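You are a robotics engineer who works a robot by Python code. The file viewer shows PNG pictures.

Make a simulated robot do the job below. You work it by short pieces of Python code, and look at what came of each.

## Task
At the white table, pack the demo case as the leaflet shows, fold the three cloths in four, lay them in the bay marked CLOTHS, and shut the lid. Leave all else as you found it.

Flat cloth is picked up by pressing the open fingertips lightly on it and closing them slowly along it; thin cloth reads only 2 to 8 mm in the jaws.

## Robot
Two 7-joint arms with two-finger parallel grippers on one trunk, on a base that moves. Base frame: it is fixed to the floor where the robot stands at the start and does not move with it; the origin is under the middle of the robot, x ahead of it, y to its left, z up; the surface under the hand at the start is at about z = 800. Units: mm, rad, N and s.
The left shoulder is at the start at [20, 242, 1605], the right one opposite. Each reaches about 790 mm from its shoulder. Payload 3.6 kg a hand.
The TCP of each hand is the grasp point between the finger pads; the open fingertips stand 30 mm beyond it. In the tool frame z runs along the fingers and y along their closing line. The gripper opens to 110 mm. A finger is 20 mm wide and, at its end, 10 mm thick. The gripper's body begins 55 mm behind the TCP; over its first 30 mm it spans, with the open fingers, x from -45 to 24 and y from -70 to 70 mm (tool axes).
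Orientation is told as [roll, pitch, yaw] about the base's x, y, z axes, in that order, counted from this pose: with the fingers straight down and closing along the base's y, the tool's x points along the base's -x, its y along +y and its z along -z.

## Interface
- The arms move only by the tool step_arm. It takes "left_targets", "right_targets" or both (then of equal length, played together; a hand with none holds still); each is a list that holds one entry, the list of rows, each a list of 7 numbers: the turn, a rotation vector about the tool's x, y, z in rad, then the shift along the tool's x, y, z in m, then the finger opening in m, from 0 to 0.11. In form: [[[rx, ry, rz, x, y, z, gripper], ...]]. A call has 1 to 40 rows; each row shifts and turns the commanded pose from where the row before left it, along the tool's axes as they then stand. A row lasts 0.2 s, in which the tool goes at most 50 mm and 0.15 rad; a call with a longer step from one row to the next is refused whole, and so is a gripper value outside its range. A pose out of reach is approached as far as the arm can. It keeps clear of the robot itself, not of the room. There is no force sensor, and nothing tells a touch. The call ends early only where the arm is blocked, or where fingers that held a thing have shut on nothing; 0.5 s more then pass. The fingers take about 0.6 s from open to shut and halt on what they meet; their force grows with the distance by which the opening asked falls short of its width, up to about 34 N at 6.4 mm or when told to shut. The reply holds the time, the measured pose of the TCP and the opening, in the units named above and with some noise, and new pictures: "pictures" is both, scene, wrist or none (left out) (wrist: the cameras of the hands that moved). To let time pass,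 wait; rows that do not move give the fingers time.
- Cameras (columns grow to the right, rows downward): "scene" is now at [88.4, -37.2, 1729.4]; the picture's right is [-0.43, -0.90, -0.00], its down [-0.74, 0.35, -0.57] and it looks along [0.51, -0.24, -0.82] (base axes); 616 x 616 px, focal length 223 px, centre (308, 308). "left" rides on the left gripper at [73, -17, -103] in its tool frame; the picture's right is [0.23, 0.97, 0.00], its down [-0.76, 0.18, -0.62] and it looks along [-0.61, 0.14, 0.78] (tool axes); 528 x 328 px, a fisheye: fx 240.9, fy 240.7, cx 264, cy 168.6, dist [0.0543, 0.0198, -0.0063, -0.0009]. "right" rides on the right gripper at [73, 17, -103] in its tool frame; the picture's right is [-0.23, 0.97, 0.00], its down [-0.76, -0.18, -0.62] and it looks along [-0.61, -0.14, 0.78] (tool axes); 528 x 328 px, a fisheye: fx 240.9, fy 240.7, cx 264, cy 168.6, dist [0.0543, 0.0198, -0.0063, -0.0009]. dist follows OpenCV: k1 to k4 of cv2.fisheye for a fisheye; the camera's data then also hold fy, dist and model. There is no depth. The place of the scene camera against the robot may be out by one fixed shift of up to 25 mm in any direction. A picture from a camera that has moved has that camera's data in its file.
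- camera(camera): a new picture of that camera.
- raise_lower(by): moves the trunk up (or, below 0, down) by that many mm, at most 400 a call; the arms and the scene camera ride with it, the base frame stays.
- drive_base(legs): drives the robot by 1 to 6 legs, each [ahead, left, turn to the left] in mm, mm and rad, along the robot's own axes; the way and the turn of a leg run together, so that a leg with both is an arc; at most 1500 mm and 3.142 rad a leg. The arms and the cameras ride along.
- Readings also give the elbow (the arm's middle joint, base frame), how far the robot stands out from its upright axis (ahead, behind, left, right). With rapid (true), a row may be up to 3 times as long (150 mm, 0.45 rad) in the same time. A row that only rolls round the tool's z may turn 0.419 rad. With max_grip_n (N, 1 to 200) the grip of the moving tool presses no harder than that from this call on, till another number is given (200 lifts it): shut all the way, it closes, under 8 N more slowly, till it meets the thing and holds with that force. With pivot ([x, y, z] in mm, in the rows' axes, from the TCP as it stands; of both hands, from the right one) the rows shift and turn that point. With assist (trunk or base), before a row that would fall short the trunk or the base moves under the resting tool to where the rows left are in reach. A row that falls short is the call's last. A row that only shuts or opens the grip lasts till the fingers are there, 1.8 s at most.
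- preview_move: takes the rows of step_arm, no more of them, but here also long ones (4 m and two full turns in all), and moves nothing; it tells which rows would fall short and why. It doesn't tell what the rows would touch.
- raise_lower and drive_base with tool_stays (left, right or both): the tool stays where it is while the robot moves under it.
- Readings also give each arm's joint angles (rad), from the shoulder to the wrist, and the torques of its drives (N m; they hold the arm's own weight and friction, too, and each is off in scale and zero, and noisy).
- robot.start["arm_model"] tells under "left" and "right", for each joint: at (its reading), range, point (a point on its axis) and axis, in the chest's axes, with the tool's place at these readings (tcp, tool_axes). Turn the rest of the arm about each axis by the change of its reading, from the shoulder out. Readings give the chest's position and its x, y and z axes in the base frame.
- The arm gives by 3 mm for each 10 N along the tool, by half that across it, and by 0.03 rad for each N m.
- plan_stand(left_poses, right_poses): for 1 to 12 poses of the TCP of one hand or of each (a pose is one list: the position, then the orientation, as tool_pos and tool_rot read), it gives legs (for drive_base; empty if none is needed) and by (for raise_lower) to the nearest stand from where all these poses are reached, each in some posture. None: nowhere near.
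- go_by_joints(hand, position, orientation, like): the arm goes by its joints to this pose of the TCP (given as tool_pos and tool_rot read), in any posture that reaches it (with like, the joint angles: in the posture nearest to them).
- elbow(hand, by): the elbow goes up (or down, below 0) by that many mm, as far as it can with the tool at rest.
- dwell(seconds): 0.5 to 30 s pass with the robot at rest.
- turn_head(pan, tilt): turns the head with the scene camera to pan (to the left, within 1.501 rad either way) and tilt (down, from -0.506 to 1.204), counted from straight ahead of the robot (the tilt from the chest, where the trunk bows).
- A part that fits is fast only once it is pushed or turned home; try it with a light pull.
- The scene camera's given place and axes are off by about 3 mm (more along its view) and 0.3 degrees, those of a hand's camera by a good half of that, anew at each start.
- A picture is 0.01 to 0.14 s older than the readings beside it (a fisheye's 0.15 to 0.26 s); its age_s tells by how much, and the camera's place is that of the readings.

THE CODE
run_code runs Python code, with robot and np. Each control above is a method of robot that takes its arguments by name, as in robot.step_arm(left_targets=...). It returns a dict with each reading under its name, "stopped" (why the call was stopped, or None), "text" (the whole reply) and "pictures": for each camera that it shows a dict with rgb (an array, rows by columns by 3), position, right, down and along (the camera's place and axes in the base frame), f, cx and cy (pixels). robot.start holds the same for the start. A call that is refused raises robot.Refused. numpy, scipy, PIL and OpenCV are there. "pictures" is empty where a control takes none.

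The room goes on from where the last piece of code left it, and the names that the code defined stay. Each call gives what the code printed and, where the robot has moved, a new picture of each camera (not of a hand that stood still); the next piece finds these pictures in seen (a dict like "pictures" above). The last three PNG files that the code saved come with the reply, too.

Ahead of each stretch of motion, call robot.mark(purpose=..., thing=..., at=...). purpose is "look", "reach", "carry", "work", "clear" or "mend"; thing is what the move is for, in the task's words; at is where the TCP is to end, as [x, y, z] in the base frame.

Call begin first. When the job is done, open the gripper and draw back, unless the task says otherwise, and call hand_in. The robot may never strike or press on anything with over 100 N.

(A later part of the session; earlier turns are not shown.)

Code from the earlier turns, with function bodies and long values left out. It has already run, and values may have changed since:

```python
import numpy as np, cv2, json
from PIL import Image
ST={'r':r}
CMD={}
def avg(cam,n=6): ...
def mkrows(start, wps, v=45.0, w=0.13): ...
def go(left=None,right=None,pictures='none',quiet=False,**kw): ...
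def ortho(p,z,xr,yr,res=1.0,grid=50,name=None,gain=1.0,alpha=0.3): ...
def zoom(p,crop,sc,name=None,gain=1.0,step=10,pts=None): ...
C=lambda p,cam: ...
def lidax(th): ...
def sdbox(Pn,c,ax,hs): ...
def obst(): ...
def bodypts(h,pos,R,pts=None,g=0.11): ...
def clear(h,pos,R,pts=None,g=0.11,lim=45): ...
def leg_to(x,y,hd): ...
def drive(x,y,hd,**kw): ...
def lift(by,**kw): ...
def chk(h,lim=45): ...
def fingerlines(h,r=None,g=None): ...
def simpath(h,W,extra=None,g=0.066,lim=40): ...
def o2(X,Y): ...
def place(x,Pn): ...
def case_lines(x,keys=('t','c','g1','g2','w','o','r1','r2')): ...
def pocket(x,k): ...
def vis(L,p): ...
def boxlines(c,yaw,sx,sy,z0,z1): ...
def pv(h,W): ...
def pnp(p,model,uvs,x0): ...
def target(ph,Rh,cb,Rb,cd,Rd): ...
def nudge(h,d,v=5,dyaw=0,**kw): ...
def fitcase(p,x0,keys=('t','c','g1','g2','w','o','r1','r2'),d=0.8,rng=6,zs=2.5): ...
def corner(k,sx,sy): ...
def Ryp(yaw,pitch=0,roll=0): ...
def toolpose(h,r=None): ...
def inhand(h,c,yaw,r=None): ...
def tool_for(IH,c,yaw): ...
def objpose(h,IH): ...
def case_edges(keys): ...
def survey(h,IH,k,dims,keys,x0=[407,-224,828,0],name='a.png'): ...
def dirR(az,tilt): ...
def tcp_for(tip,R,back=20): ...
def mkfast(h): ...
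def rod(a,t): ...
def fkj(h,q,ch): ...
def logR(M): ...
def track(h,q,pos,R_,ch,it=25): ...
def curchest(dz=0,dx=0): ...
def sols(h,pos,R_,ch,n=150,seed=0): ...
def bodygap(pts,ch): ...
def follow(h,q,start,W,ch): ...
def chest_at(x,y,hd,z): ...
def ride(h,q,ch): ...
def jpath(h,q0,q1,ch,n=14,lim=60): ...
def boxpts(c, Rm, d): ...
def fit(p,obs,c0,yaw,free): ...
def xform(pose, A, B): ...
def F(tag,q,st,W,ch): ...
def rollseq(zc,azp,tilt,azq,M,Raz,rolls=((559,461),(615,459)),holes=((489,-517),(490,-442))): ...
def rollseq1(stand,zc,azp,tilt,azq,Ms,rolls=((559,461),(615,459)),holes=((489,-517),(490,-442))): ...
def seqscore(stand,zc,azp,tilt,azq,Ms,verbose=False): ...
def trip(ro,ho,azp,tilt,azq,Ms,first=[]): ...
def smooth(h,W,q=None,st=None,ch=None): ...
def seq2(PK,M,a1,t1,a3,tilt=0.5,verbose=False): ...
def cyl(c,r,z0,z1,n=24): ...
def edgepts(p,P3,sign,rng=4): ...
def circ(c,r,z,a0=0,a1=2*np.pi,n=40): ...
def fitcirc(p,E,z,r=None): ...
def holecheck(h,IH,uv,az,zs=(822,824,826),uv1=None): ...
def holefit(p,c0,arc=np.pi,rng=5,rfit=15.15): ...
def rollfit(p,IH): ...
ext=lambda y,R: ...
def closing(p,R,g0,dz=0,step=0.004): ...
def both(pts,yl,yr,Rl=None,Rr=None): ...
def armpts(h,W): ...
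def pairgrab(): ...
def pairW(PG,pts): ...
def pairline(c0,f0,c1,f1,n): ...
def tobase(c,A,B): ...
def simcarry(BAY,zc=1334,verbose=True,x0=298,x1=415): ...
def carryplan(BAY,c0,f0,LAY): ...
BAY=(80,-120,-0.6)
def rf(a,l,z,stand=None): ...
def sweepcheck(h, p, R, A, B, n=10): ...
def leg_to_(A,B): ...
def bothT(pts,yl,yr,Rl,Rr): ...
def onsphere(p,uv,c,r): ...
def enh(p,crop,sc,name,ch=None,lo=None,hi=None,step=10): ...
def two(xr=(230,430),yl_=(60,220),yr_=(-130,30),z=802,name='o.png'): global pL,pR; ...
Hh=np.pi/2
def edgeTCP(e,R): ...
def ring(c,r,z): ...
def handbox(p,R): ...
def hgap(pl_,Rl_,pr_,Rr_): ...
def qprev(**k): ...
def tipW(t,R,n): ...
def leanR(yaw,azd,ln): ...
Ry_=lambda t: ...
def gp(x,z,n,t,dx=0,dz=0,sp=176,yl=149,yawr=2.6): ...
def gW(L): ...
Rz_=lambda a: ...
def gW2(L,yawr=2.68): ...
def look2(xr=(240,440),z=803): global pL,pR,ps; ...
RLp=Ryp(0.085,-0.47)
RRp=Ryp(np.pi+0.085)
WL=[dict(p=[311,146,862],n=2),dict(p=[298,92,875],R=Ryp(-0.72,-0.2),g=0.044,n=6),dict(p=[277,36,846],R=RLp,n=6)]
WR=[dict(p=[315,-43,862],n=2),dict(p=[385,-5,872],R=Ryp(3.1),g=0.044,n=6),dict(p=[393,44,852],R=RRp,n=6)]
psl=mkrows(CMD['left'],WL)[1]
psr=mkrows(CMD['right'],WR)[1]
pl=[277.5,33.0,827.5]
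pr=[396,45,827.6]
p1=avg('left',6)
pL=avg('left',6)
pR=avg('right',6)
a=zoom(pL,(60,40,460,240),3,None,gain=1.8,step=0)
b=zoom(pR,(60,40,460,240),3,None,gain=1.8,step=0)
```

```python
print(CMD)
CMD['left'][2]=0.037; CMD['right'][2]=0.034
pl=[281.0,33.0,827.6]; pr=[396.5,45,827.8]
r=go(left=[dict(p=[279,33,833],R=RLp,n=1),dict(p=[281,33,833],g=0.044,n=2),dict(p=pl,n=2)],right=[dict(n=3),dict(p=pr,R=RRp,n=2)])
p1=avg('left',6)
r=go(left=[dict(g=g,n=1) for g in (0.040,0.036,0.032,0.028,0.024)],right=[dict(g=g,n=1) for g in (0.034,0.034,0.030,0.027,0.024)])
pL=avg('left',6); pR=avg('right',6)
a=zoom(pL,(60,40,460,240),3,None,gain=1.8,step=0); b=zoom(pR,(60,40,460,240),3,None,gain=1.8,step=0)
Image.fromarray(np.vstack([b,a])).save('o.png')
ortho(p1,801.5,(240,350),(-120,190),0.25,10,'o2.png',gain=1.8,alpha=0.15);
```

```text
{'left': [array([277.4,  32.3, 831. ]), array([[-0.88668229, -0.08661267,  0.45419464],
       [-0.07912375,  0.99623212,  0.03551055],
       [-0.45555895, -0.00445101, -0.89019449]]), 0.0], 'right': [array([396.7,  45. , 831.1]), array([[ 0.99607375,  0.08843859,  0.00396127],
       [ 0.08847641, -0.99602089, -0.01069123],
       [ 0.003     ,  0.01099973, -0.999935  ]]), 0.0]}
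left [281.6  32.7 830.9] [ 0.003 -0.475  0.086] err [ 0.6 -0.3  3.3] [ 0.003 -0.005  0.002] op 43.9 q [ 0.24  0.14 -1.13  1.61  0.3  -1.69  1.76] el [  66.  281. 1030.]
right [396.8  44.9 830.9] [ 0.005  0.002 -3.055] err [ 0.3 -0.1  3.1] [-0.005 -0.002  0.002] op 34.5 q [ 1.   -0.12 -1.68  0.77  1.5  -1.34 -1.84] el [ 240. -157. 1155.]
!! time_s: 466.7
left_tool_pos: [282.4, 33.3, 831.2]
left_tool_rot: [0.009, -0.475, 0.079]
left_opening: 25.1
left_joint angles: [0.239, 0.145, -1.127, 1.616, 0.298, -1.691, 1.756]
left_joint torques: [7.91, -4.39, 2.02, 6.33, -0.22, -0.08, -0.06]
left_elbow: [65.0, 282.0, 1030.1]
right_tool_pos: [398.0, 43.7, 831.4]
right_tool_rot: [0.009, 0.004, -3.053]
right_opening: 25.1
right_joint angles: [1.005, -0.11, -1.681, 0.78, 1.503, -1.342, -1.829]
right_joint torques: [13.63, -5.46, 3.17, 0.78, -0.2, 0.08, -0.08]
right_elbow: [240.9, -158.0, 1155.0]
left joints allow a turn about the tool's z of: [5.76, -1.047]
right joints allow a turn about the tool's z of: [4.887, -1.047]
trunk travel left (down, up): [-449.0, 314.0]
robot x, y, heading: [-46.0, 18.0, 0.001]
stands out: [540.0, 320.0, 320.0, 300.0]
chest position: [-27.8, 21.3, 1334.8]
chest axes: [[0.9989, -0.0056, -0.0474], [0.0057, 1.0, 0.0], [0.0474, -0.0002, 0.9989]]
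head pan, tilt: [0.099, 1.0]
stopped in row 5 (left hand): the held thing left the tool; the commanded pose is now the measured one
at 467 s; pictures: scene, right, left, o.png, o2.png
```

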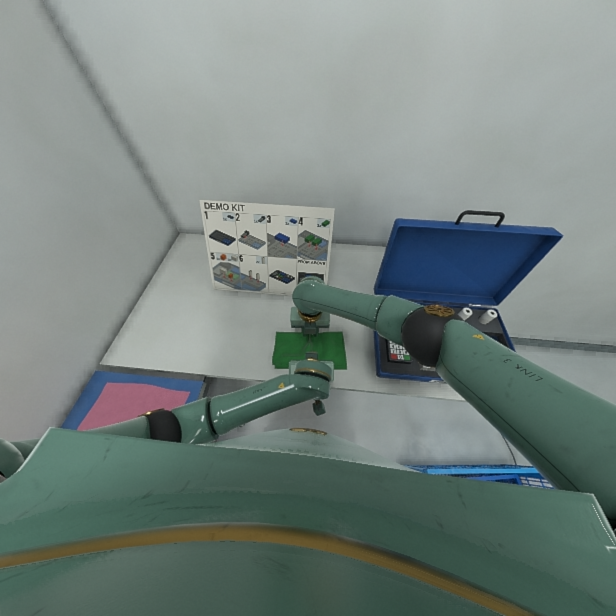

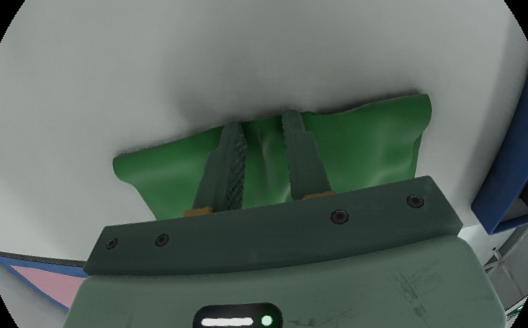

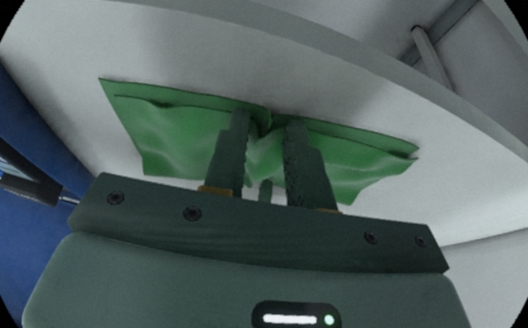

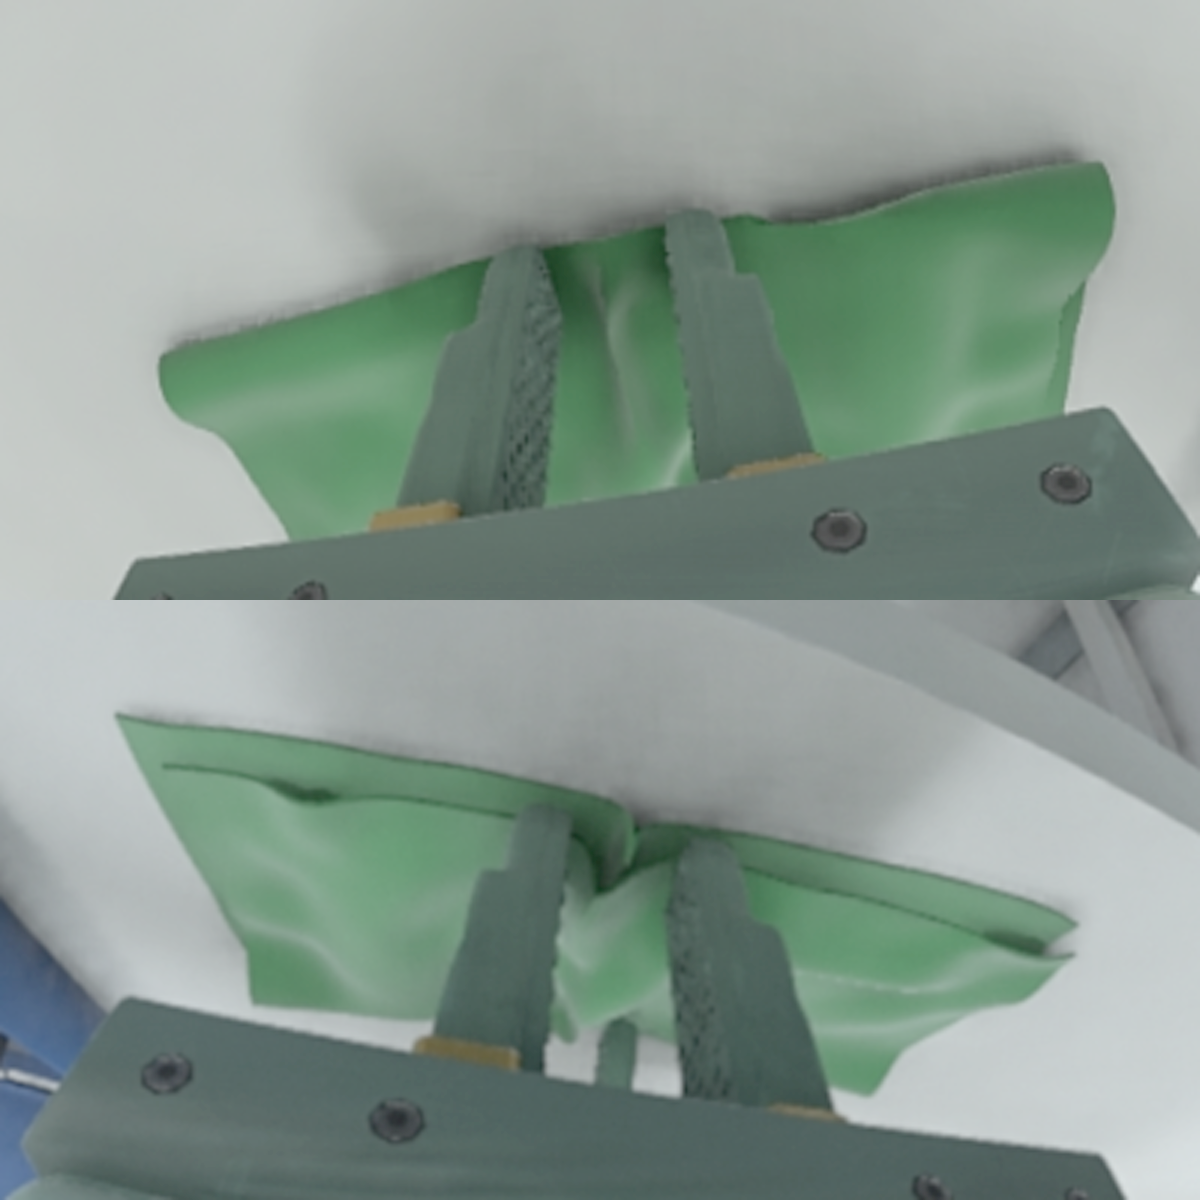

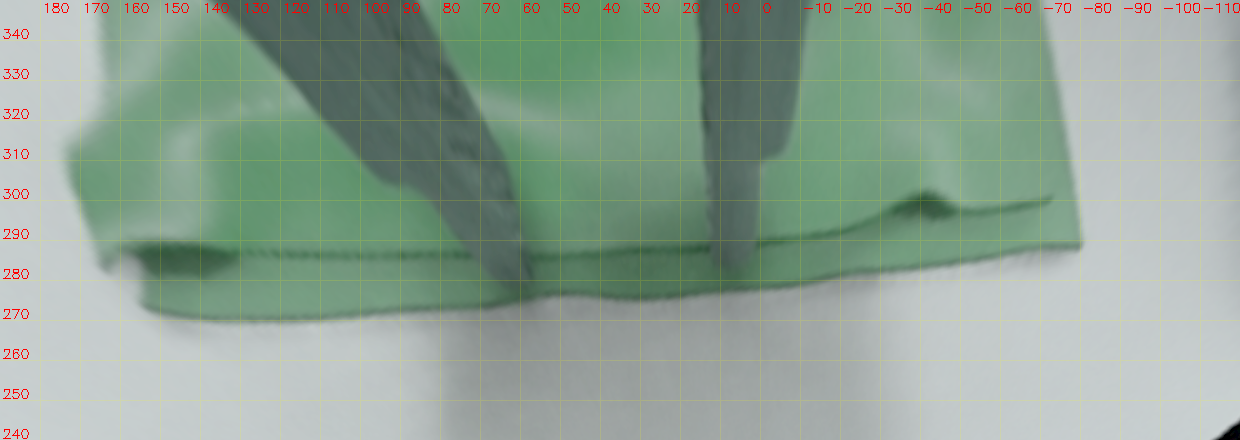

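```python
CMD['left'][2]=0.0251; CMD['right'][2]=0.0251
pl=[282.0,33.3,828.2]; pr=[397.5,44,828.0]
gs=(0.021,0.017,0.013,0.006,0.0,0.0)
r=go(left=[dict(p=pl,R=RLp,n=1)]+[dict(g=g,n=1) for g in gs],right=[dict(p=pr,R=RRp,n=1)]+[dict(g=g,n=1) for g in gs])
pL=avg('left',6); pR=avg('right',6)
a=zoom(pL,(60,40,460,240),3,None,gain=1.8,step=0); b=zoom(pR,(60,40,460,240),3,None,gain=1.8,step=0)
Image.fromarray(np.vstack([b,a])).save('o.png')
```

```text
left [282.1  31.5 831.1] [-0.009 -0.476  0.089] err [ 0.1 -1.8  2.9] [-0.007 -0.007 -0.   ] op 6.2 q [ 0.24  0.15 -1.13  1.62  0.29 -1.67  1.76] el [  65.  283. 1030.]
right [398.   41.9 830.9] [ 0.005  0.003 -3.056] err [ 0.5 -2.1  2.9] [-0.005 -0.003  0.001] op 7.6 q [ 1.   -0.11 -1.68  0.78  1.5  -1.34 -1.83] el [ 240. -159. 1155.]
at 474 s; pictures: scene, right, left, o.png
```

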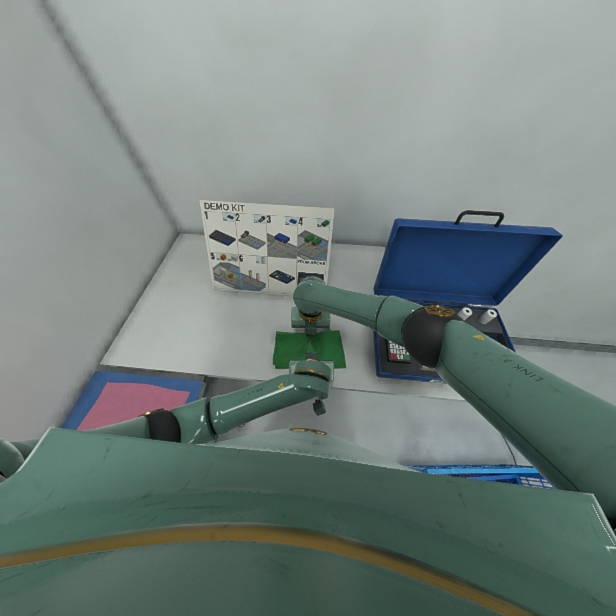

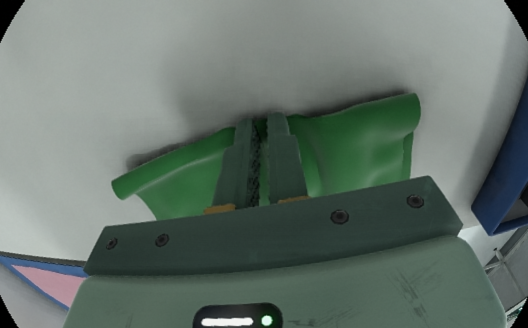

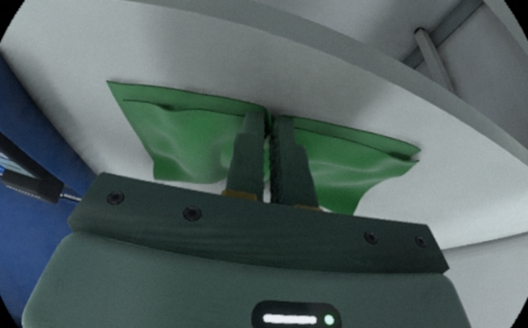

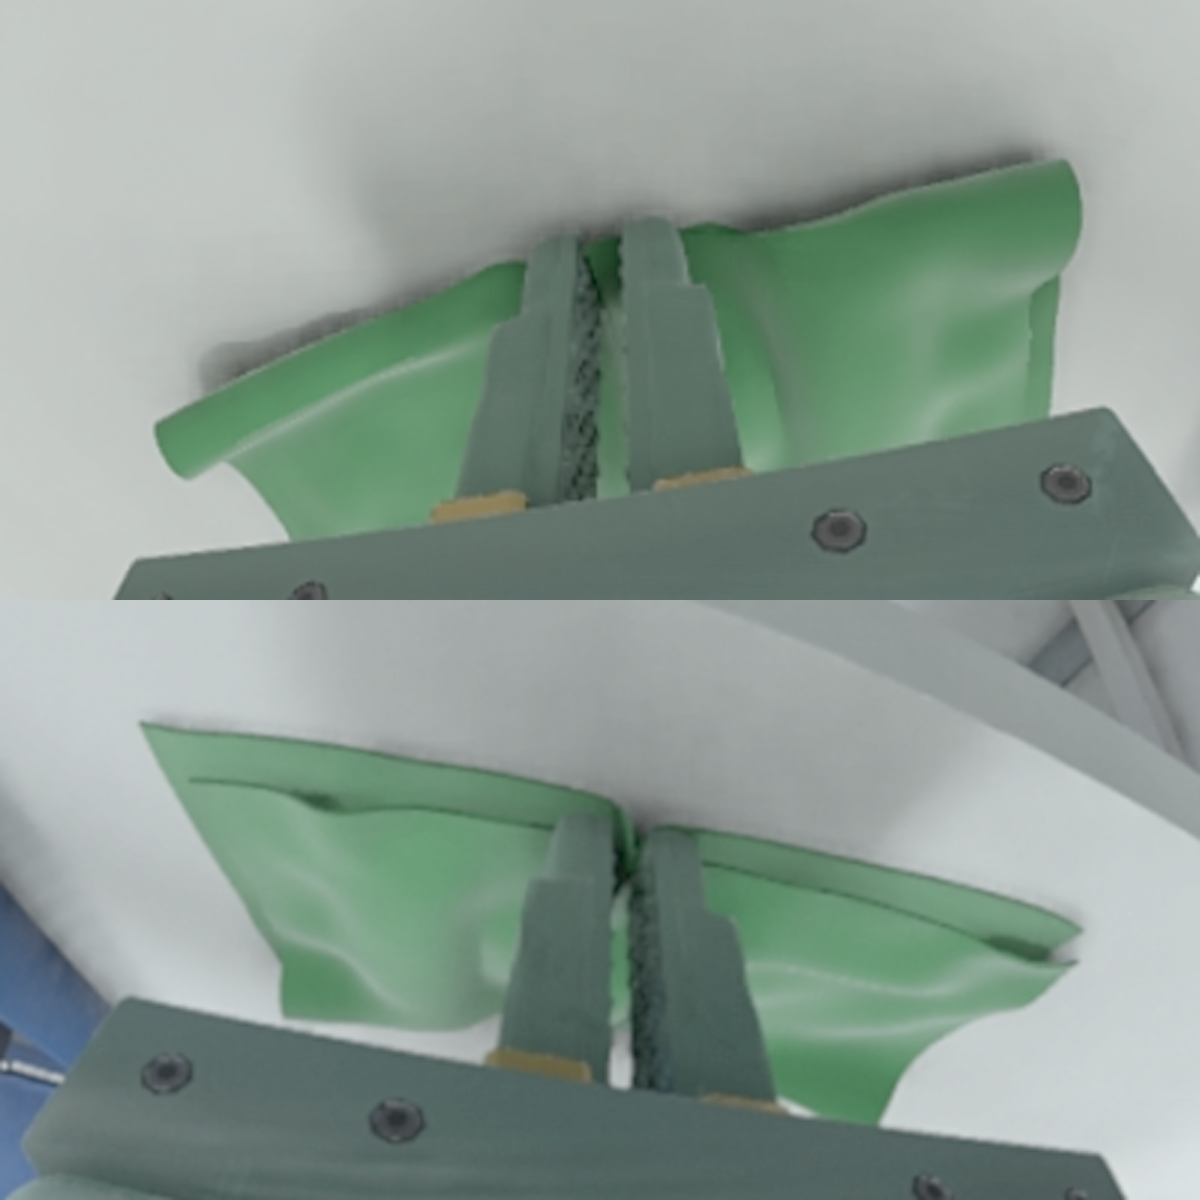

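```python
PG,cp,php=pairgrab(); php%=2*np.pi; print(cp,php)
robot.mark(purpose="work",thing="green cloth",at=(CMD['left'][0]+[15,-5,150]).round().tolist())
r=go(**pairW(PG,[(cp+[0,0,8],php,2),(cp+[3,0,45],php,3)]))
pL=avg('left',6); pR=avg('right',6)
a=zoom(pL,(60,20,460,220),3,None,gain=1.8,step=0); b=zoom(pR,(60,40,460,240),3,None,gain=1.8,step=0)
Image.fromarray(np.vstack([b,a])).save('o.png')
```

```text
[345.84189145  39.16906145 802.56382811] 3.234838982002439
left [285.7  33.6 873. ] [-0.005 -0.469  0.085] err [ 0.7  0.3 -0.2] [-0.005  0.001 -0.002] op 2.8 q [ 0.22  0.14 -1.06  1.76  0.37 -1.85  1.74] el [  60.  280. 1028.]
right [400.7  43.8 872.2] [-0.009  0.    -3.058] err [ 0.2 -0.2 -0.8] [ 0.009  0.001 -0.001] op 1.8 q [ 1.07 -0.03 -1.65  0.98  1.55 -1.45 -1.71] el [ 256. -185. 1171.]
at 475 s; pictures: scene, right, left, o.png
```

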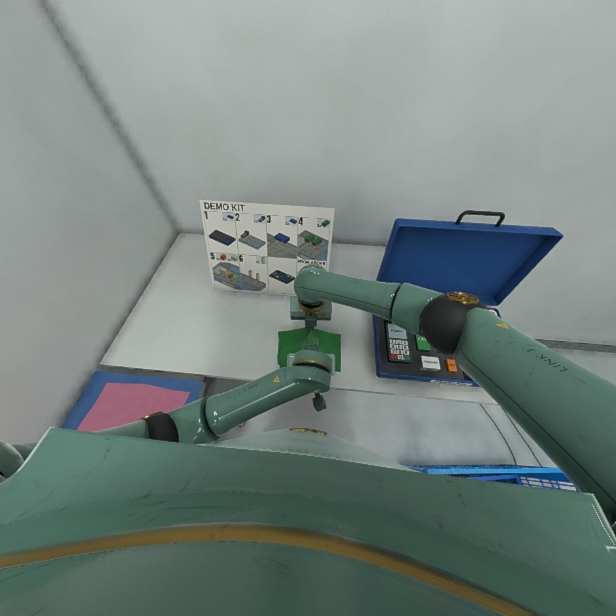

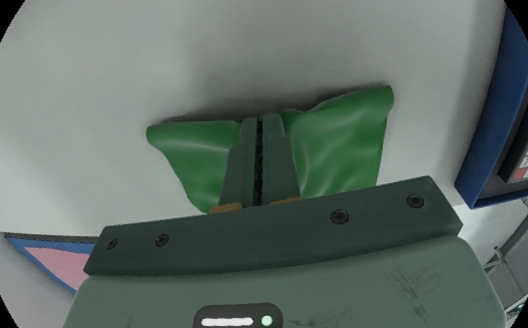

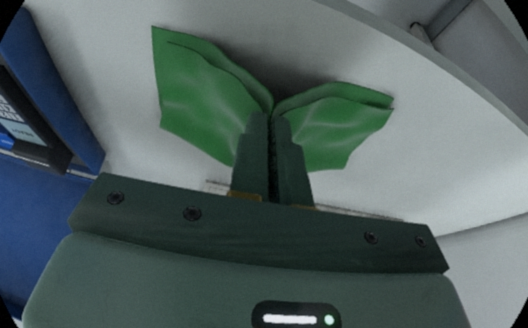

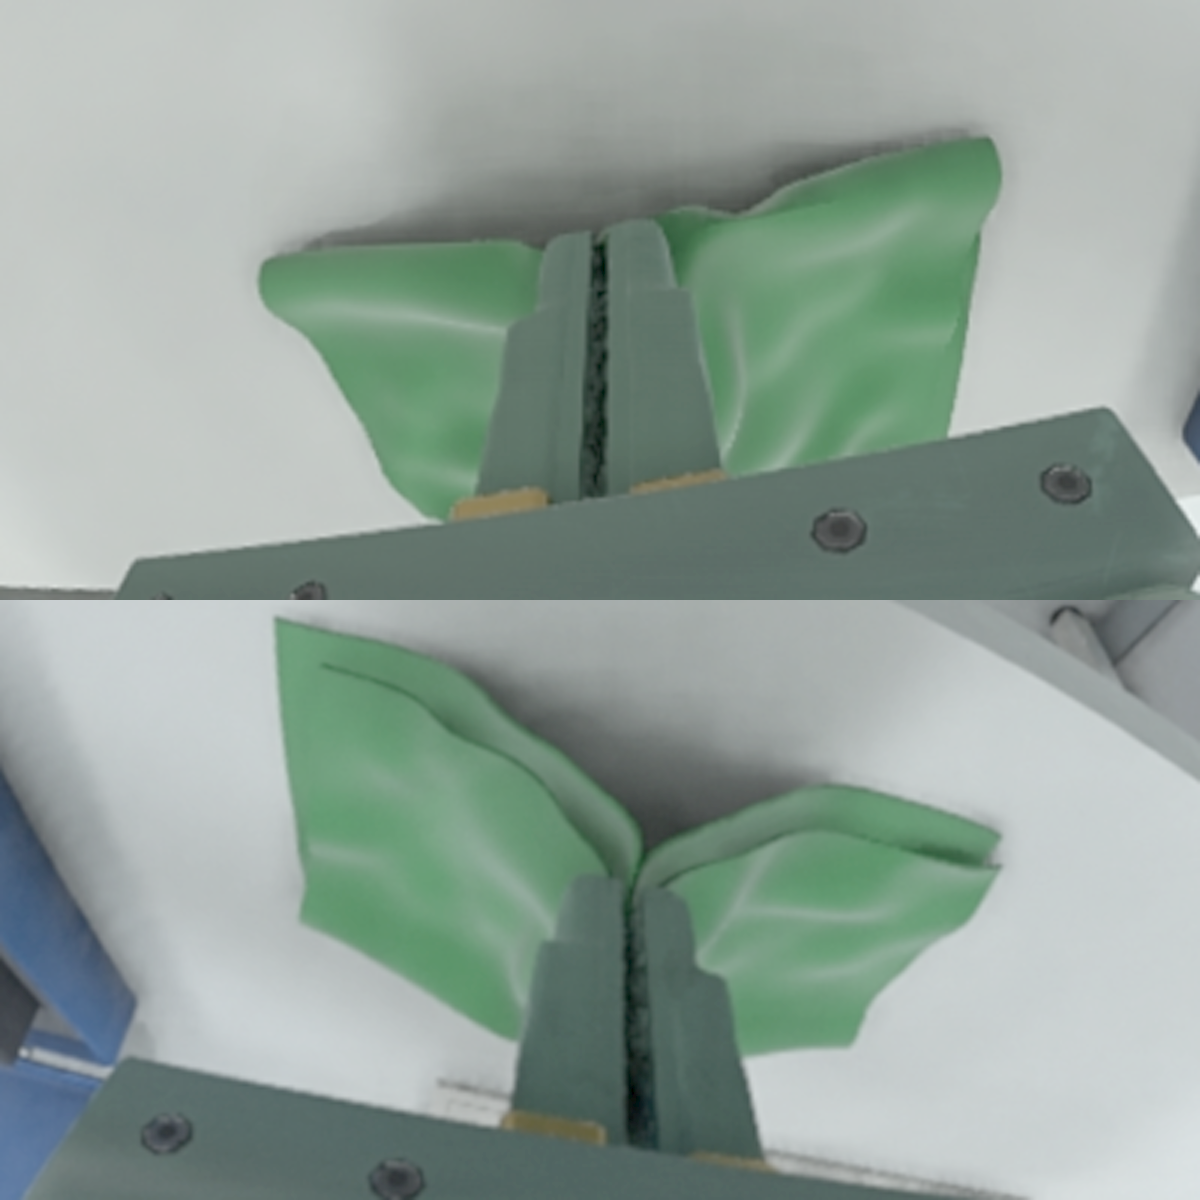

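```python
cur=ST['r']['robot x, y, heading']
cM=np.array(tobase([278,-482,1008],BAY,cur)); fM=np.pi/2+cur[2]-BAY[2]
c1=cp+[10,-5,150]; cV=np.array([cur[0]+388,cur[1]-20,1000.])
pts=[(c1,php,4)]+pairline(c1,php,cV,2.72,4)+pairline(cV,2.72,cM,fM,6)
W=pairW(PG,pts)
t=qprev(**W); print(t,smooth('left',W['left']),smooth('right',W['right']))
for h in ('left','right'): print(h,sweepcheck(h,W[h][-1]['p'],W[h][-1]['R'],cur,BAY))
if t.startswith('every'):
    robot.mark(purpose="carry",thing="green cloth",at=[405,-420,870])
    r=go(**W)
    pL=avg('left',6); pR=avg('right',6)
    a=zoom(pL,(60,0,460,240),2.5,None,gain=1.6,step=0); b=zoom(pR,(60,0,460,240),2.5,None,gain=1.6,step=0)
    Image.fromarray(np.vstack([b,a])).save('o.png')
```

```text
every row is in reach (np.float64(0.11), np.float64(0.27), 0.0, np.float64(4.3), array([ 0.52, -0.14, -1.04,  1.82,  1.  , -2.09,  0.94]), -37) (np.float64(0.16), np.float64(0.41), 0.0, np.float64(4.2), array([ 1.4 ,  0.91, -1.67,  1.99,  1.83, -1.65, -0.57]), 61)
left []
right []
left [ 286.5 -114.8 1033.6] [-0.007 -0.47  -0.977] err [ 0.7  0.9 -0. ] [-0.003  0.005 -0.002] op 2.8 q [ 0.52 -0.14 -1.04  1.82  1.   -2.08  0.93] el [ 145.  195. 1069.]
right [ 351.4 -212.3 1031.4] [ 0.003 -0.002  2.168] err [ 0.1 -0.9 -2. ] [-0.     0.004  0.004] op 1.8 q [ 1.41  0.91 -1.69  1.98  1.83 -1.63 -0.58] el [ 199. -450. 1287.]
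at 480 s; pictures: scene, right, left, o.png
```

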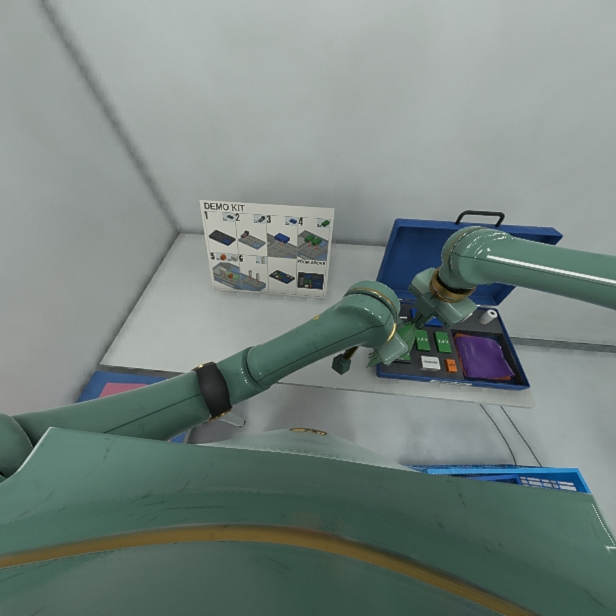

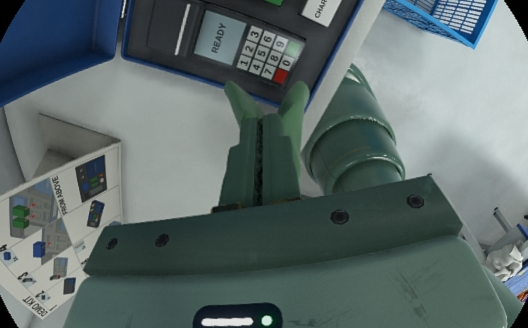

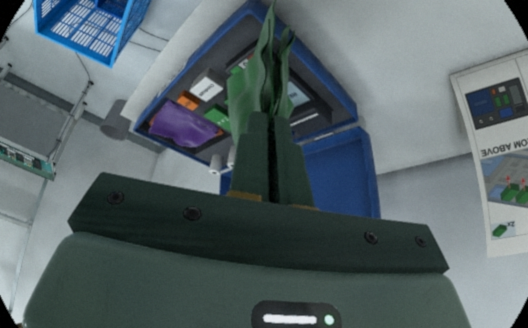

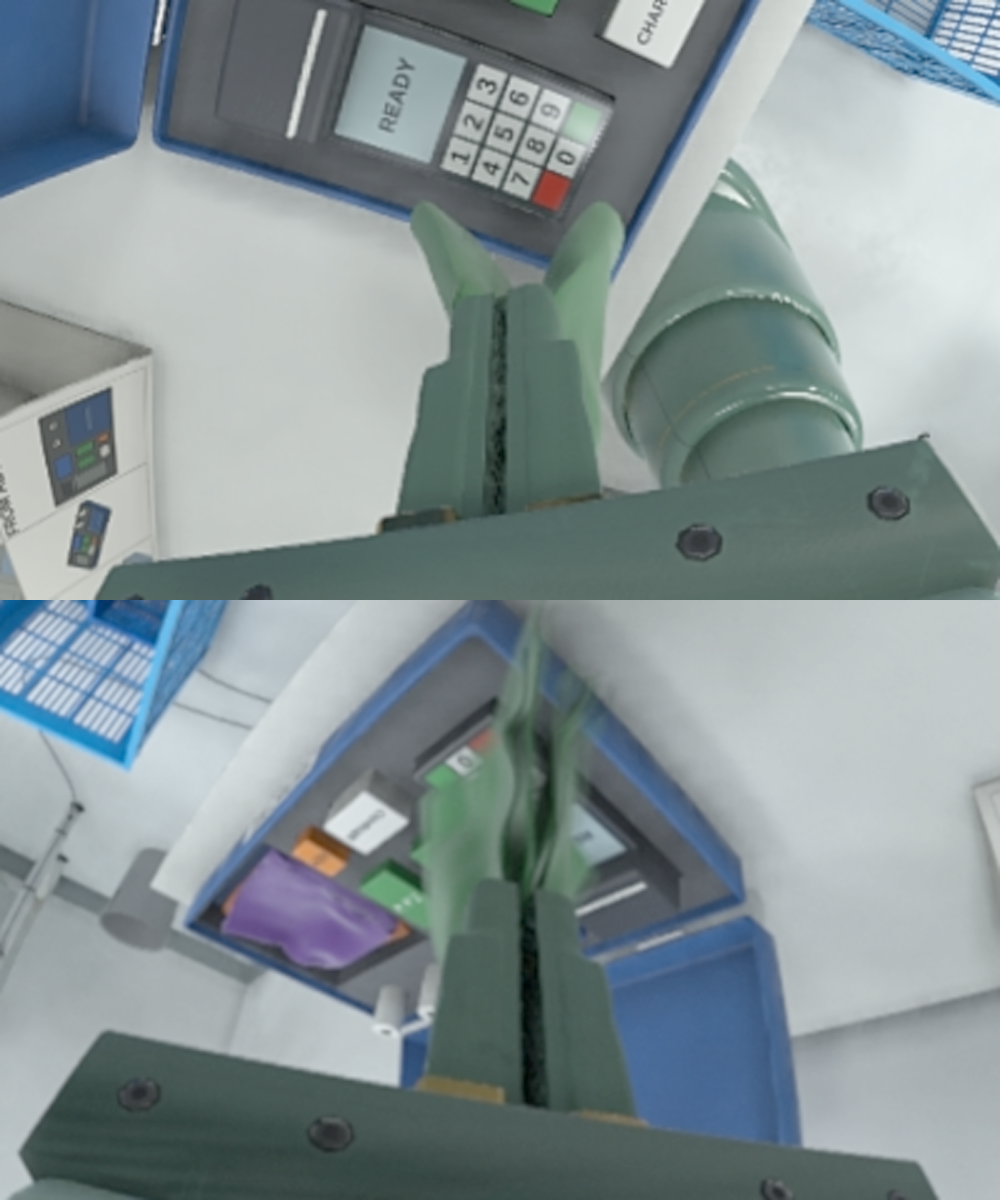

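```python
r=drive(*BAY)
PG2,c2,ph2=pairgrab(); print(c2,ph2)
pL=avg('left',8); pR=avg('right',8); B3L,B3R=pL,pR
a=ortho(pR,828,(240,500),(-600,-360),0.4,20,None,gain=1.4,alpha=0.15)
b=ortho(pL,828,(240,500),(-600,-360),0.4,20,None,gain=1.4,alpha=0.15)
Image.fromarray(np.hstack([b,a])).save('o.png'); print(pL['position'],pR['position'])
```

```text
leg [163.56 -96.12  -0.6 ] base [77.8, -115.8, -0.621] [460.0, 280.0, 300.0, 540.0] chest [90.7, -129.0, 1335.0]
left [ 267.8 -421.7 1033. ] [-0.005 -0.468 -1.592] op 2.8 q [ 0.52 -0.13 -1.04  1.82  1.   -2.09  0.93] el [ 332.  -86. 1069.]
right [ 264.5 -538.7 1030.7] [ 0.    -0.004  1.554] op 1.8 q [ 1.41  0.91 -1.69  1.98  1.83 -1.63 -0.58] el [   3. -644. 1287.]
stopped: None t 482.5
[ 265.95430587 -486.23301188 1006.30188286] 1.5430624237116095
[ 253.  -309.1 1092.6] [ 246.  -611.6 1134.1]
at 483 s; pictures: scene, right, left, o.png
```

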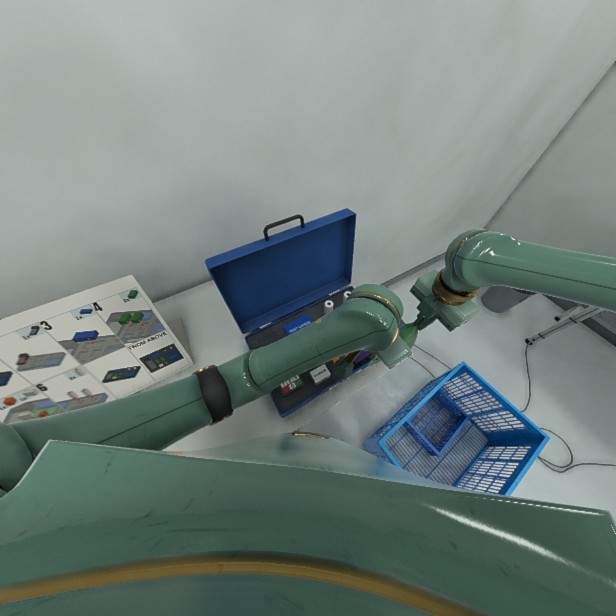

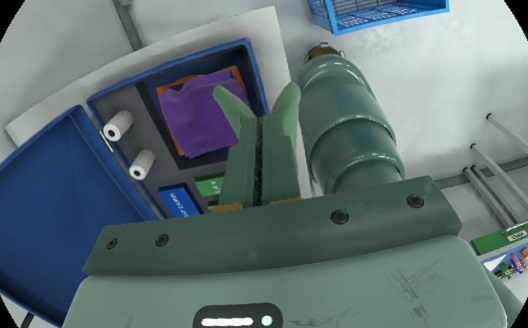

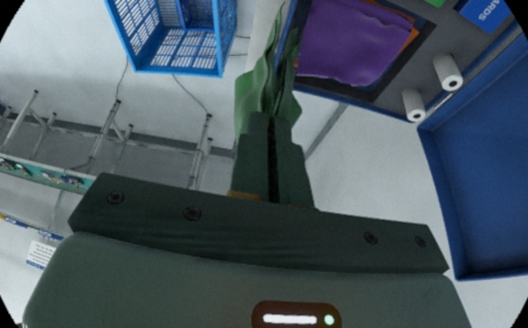

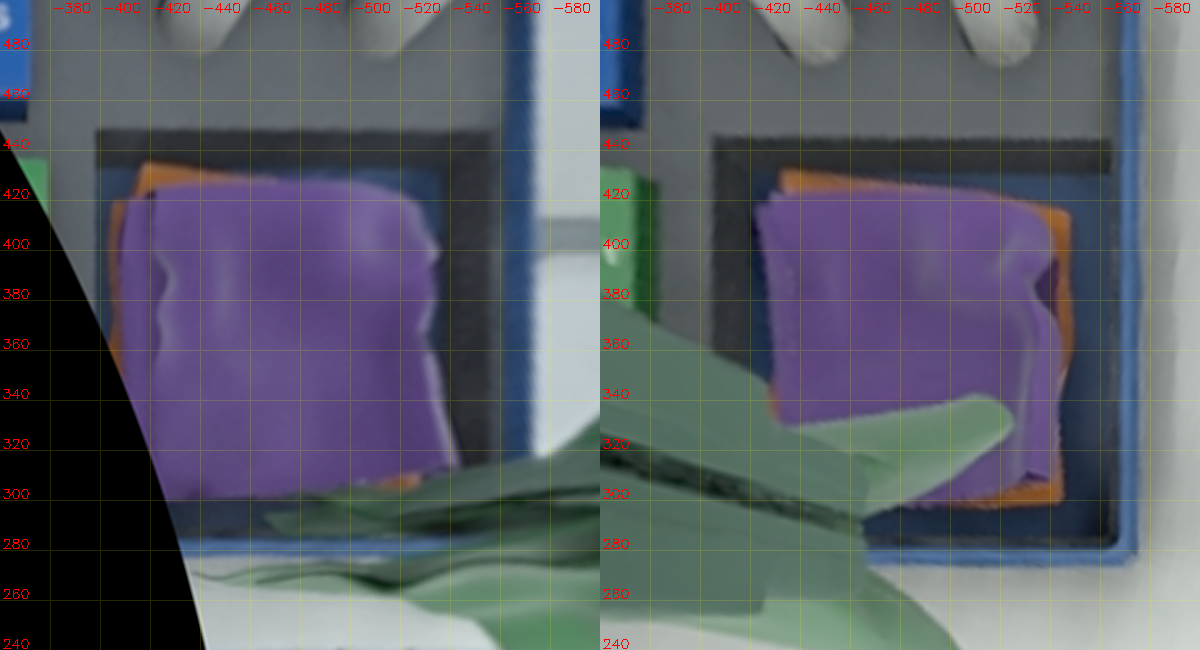

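```python
yb=-480
pts=[([236,yb,990],Hh,2),([226,yb,930],Hh,3),([262,yb,924],Hh,2),([305,yb,924],Hh,2),([345,yb,907],Hh,2),([378,yb,878],Hh,3)]
W=pairW(PG,pts); Wf=pairW(PG,pts+[([399,yb,853],Hh,2),([407,yb,842],Hh,1)])
t=qprev(**Wf); print(t)
if t.startswith('every'):
    r=go(**W)
    pL=avg('left',6); pR=avg('right',6)
    a=ortho(pR,830,(240,500),(-600,-360),0.4,20,None,gain=1.5,alpha=0.15)
    b=ortho(pL,830,(240,500),(-600,-360),0.4,20,None,gain=1.5,alpha=0.15)
    Image.fromarray(np.hstack([b,a])).save('o.png')
```

```text
every row is in reach
left [ 378.2 -415.3  903.5] [ 0.002 -0.471 -1.58 ] err [ 0.1  0.6 -0.1] [-0.001 -0.002 -0.   ] op 2.8 q [ 0.58  0.1  -1.06  1.48  0.87 -1.41  0.49] el [ 390.  -40. 1072.]
right [ 378.5 -531.2  903.7] [ 0.002 -0.002  1.558] err [0.5 0.7 0.3] [ 0.002  0.002 -0.005] op 1.8 q [ 1.18  0.45 -1.65  1.29  1.66 -1.43 -0.86] el [ 116. -580. 1206.]
at 487 s; pictures: scene, right, left, o.png
```

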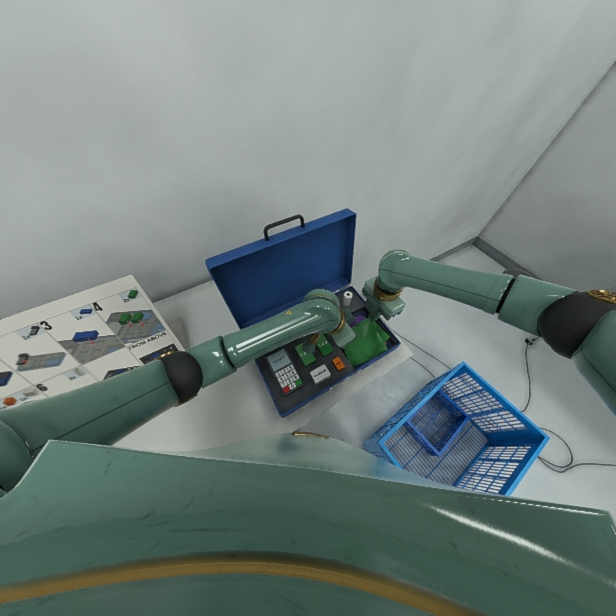

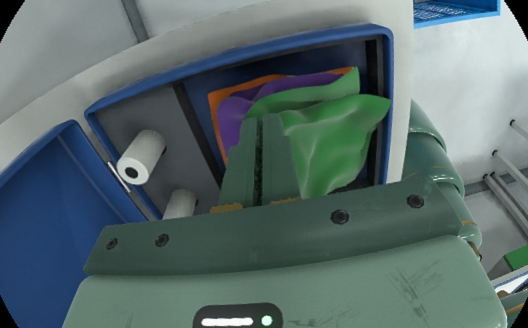

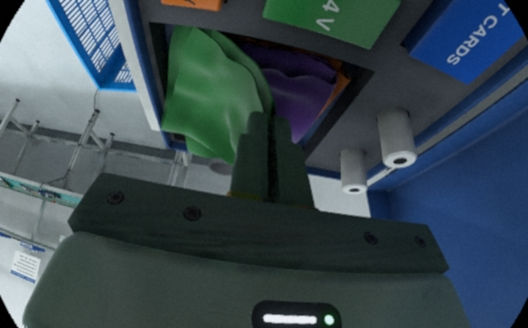

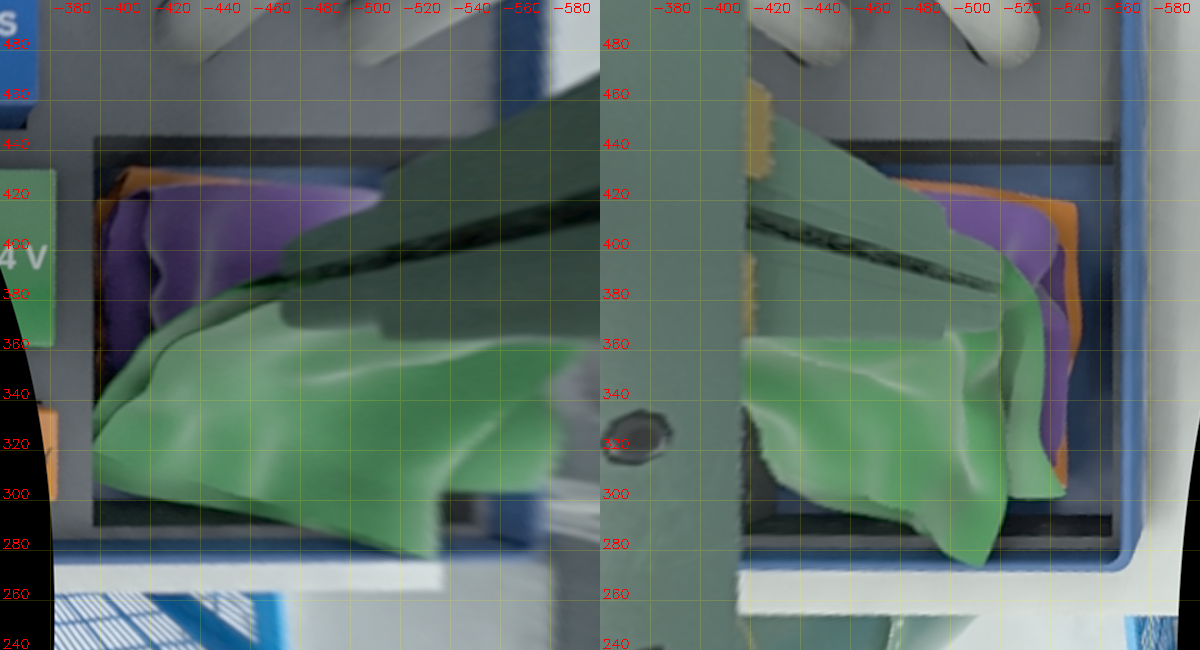

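```python
r=go(**pairW(PG,[([399,yb,855],Hh,2),([409,yb,843],Hh,2)]))
def lookbay(z=832):
    global pL,pR
    pL=avg('left',8); pR=avg('right',8)
    a=ortho(pR,z,(240,500),(-600,-360),0.4,20,None,gain=1.5,alpha=0.15)
    b=ortho(pL,z,(240,500),(-600,-360),0.4,20,None,gain=1.5,alpha=0.15)
    Image.fromarray(np.hstack([b,a])).save('o.png')
lookbay()
```

```text
left [ 409.7 -415.8  869. ] [ 0.002 -0.471 -1.58 ] err [0.6 0.1 0.4] [-0.001 -0.002 -0.   ] op 2.8 q [ 0.6   0.1  -1.06  1.3   0.87 -1.24  0.33] el [ 395.  -42. 1076.]
right [ 409.4 -531.2  869.2] [0.    0.002 1.56 ] err [0.4 0.7 0.8] [-0.002  0.    -0.003] op 1.8 q [ 1.12  0.29 -1.62  0.99  1.64 -1.36 -1.02] el [ 149. -543. 1185.]
at 488 s; pictures: scene, right, left, o.png
```

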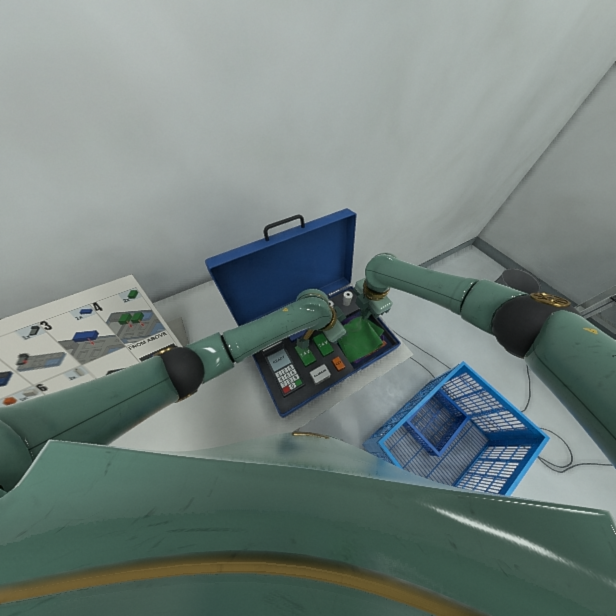

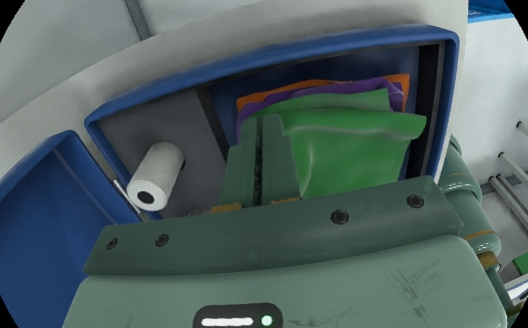

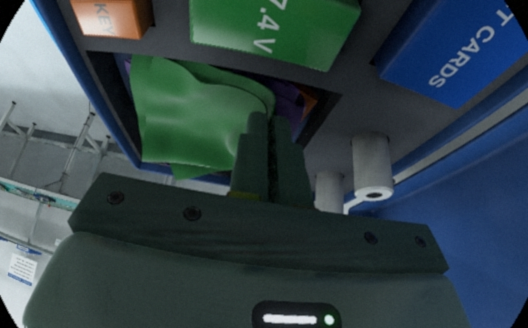

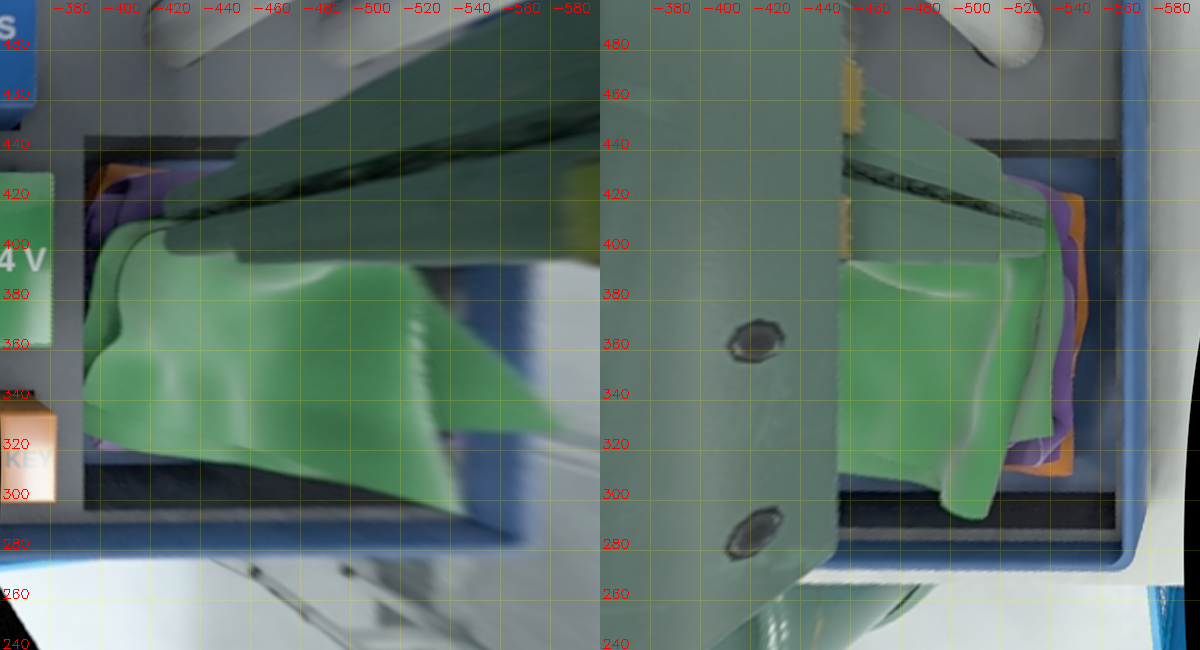

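```python
robot.mark(purpose="clear",thing="green cloth",at=[405,-416,930])
r=go(**pairW(PG,[([410,yb-3,840],Hh,1),([410,yb-3,840],Hh,2,0.018),([409,yb-3,862],Hh,2),([402,yb-3,908],Hh,2)]))
lookbay(836)
ps=avg('scene',8); zoom(ps,(320,295,410,385),9,'o2.png',gain=1.5,step=0);
```

```text
left [ 403.  -417.8  933.6] [ 0.002 -0.469 -1.578] err [ 0.9  1.1 -0. ] [ 0.001 -0.002  0.002] op 18.4 q [ 0.65  0.12 -1.04  1.51  0.97 -1.48  0.5 ] el [ 410.  -42. 1085.]
right [ 401.4 -534.7  933.6] [-0.002  0.002  1.558] err [-0.6  0.2  0.2] [-0.002 -0.002 -0.005] op 17.7 q [ 1.24  0.42 -1.65  1.24  1.73 -1.48 -0.87] el [ 132. -577. 1223.]
at 495 s; pictures: scene, right, left, o.png, o2.png
```

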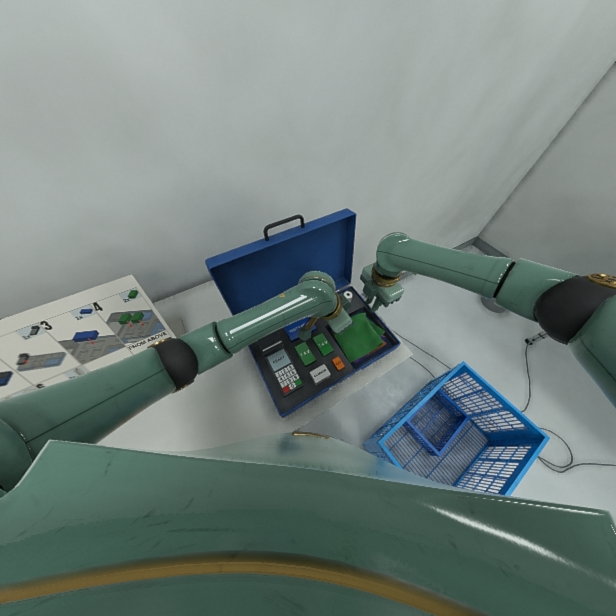

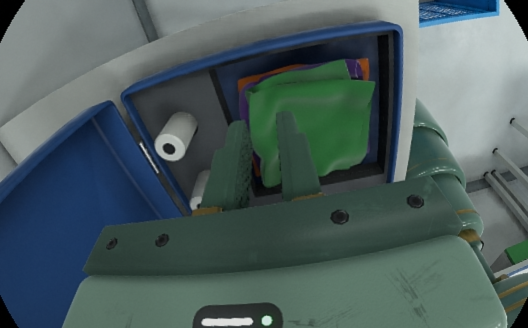

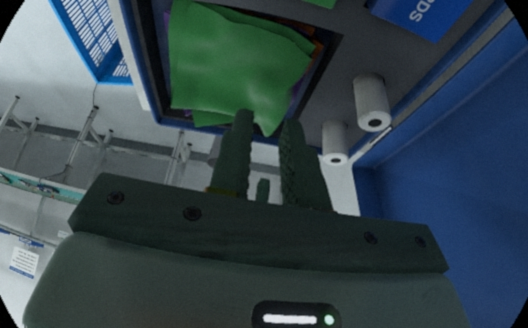

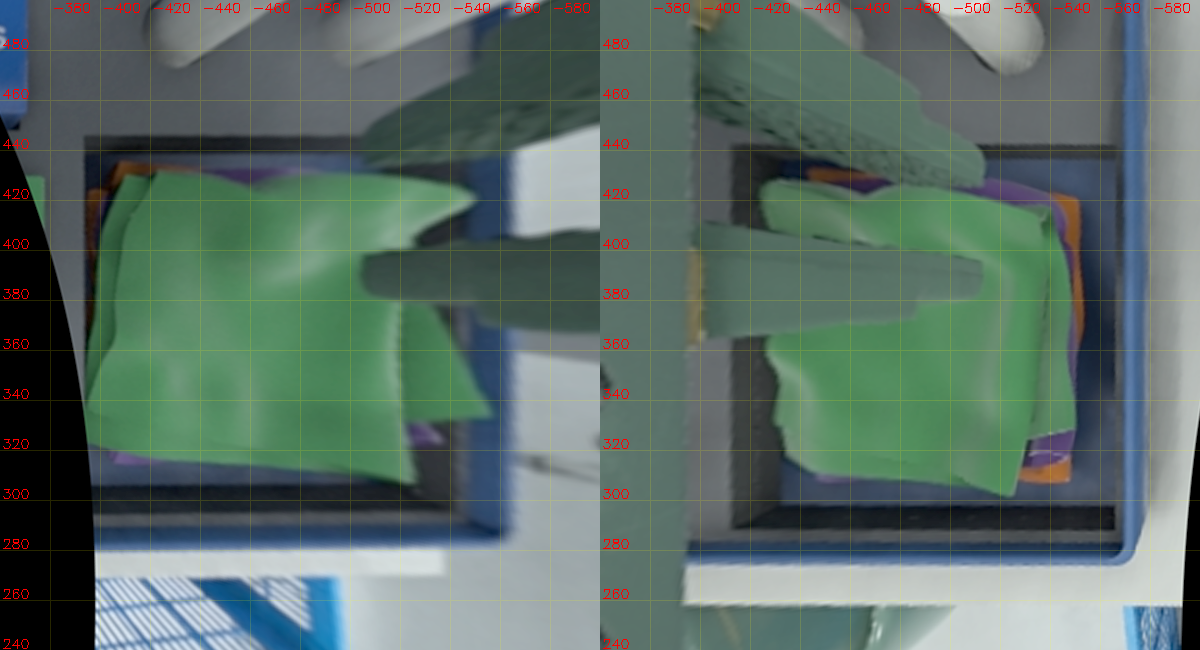

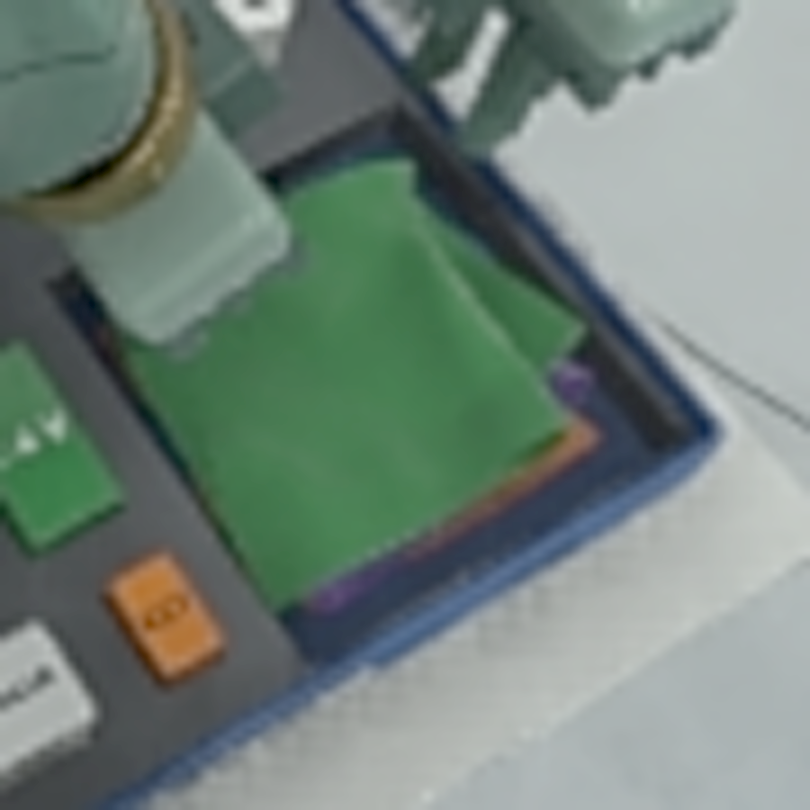

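```python
pL=avg('left',16); pR=avg('right',16)
a=zoom(pL,(150,0,340,150),5,None,gain=1.9,step=20); b=zoom(pR,(230,45,395,195),5,None,gain=1.8,step=20)
Image.fromarray(a).save('o.png'); Image.fromarray(b).save('o2.png')
print(pL['position'],pR['position'])
```

```text
[ 385.6 -305.8  992.6] [ 383.2 -607.4 1037. ]
at 495 s; pictures: o.png, o2.png
```

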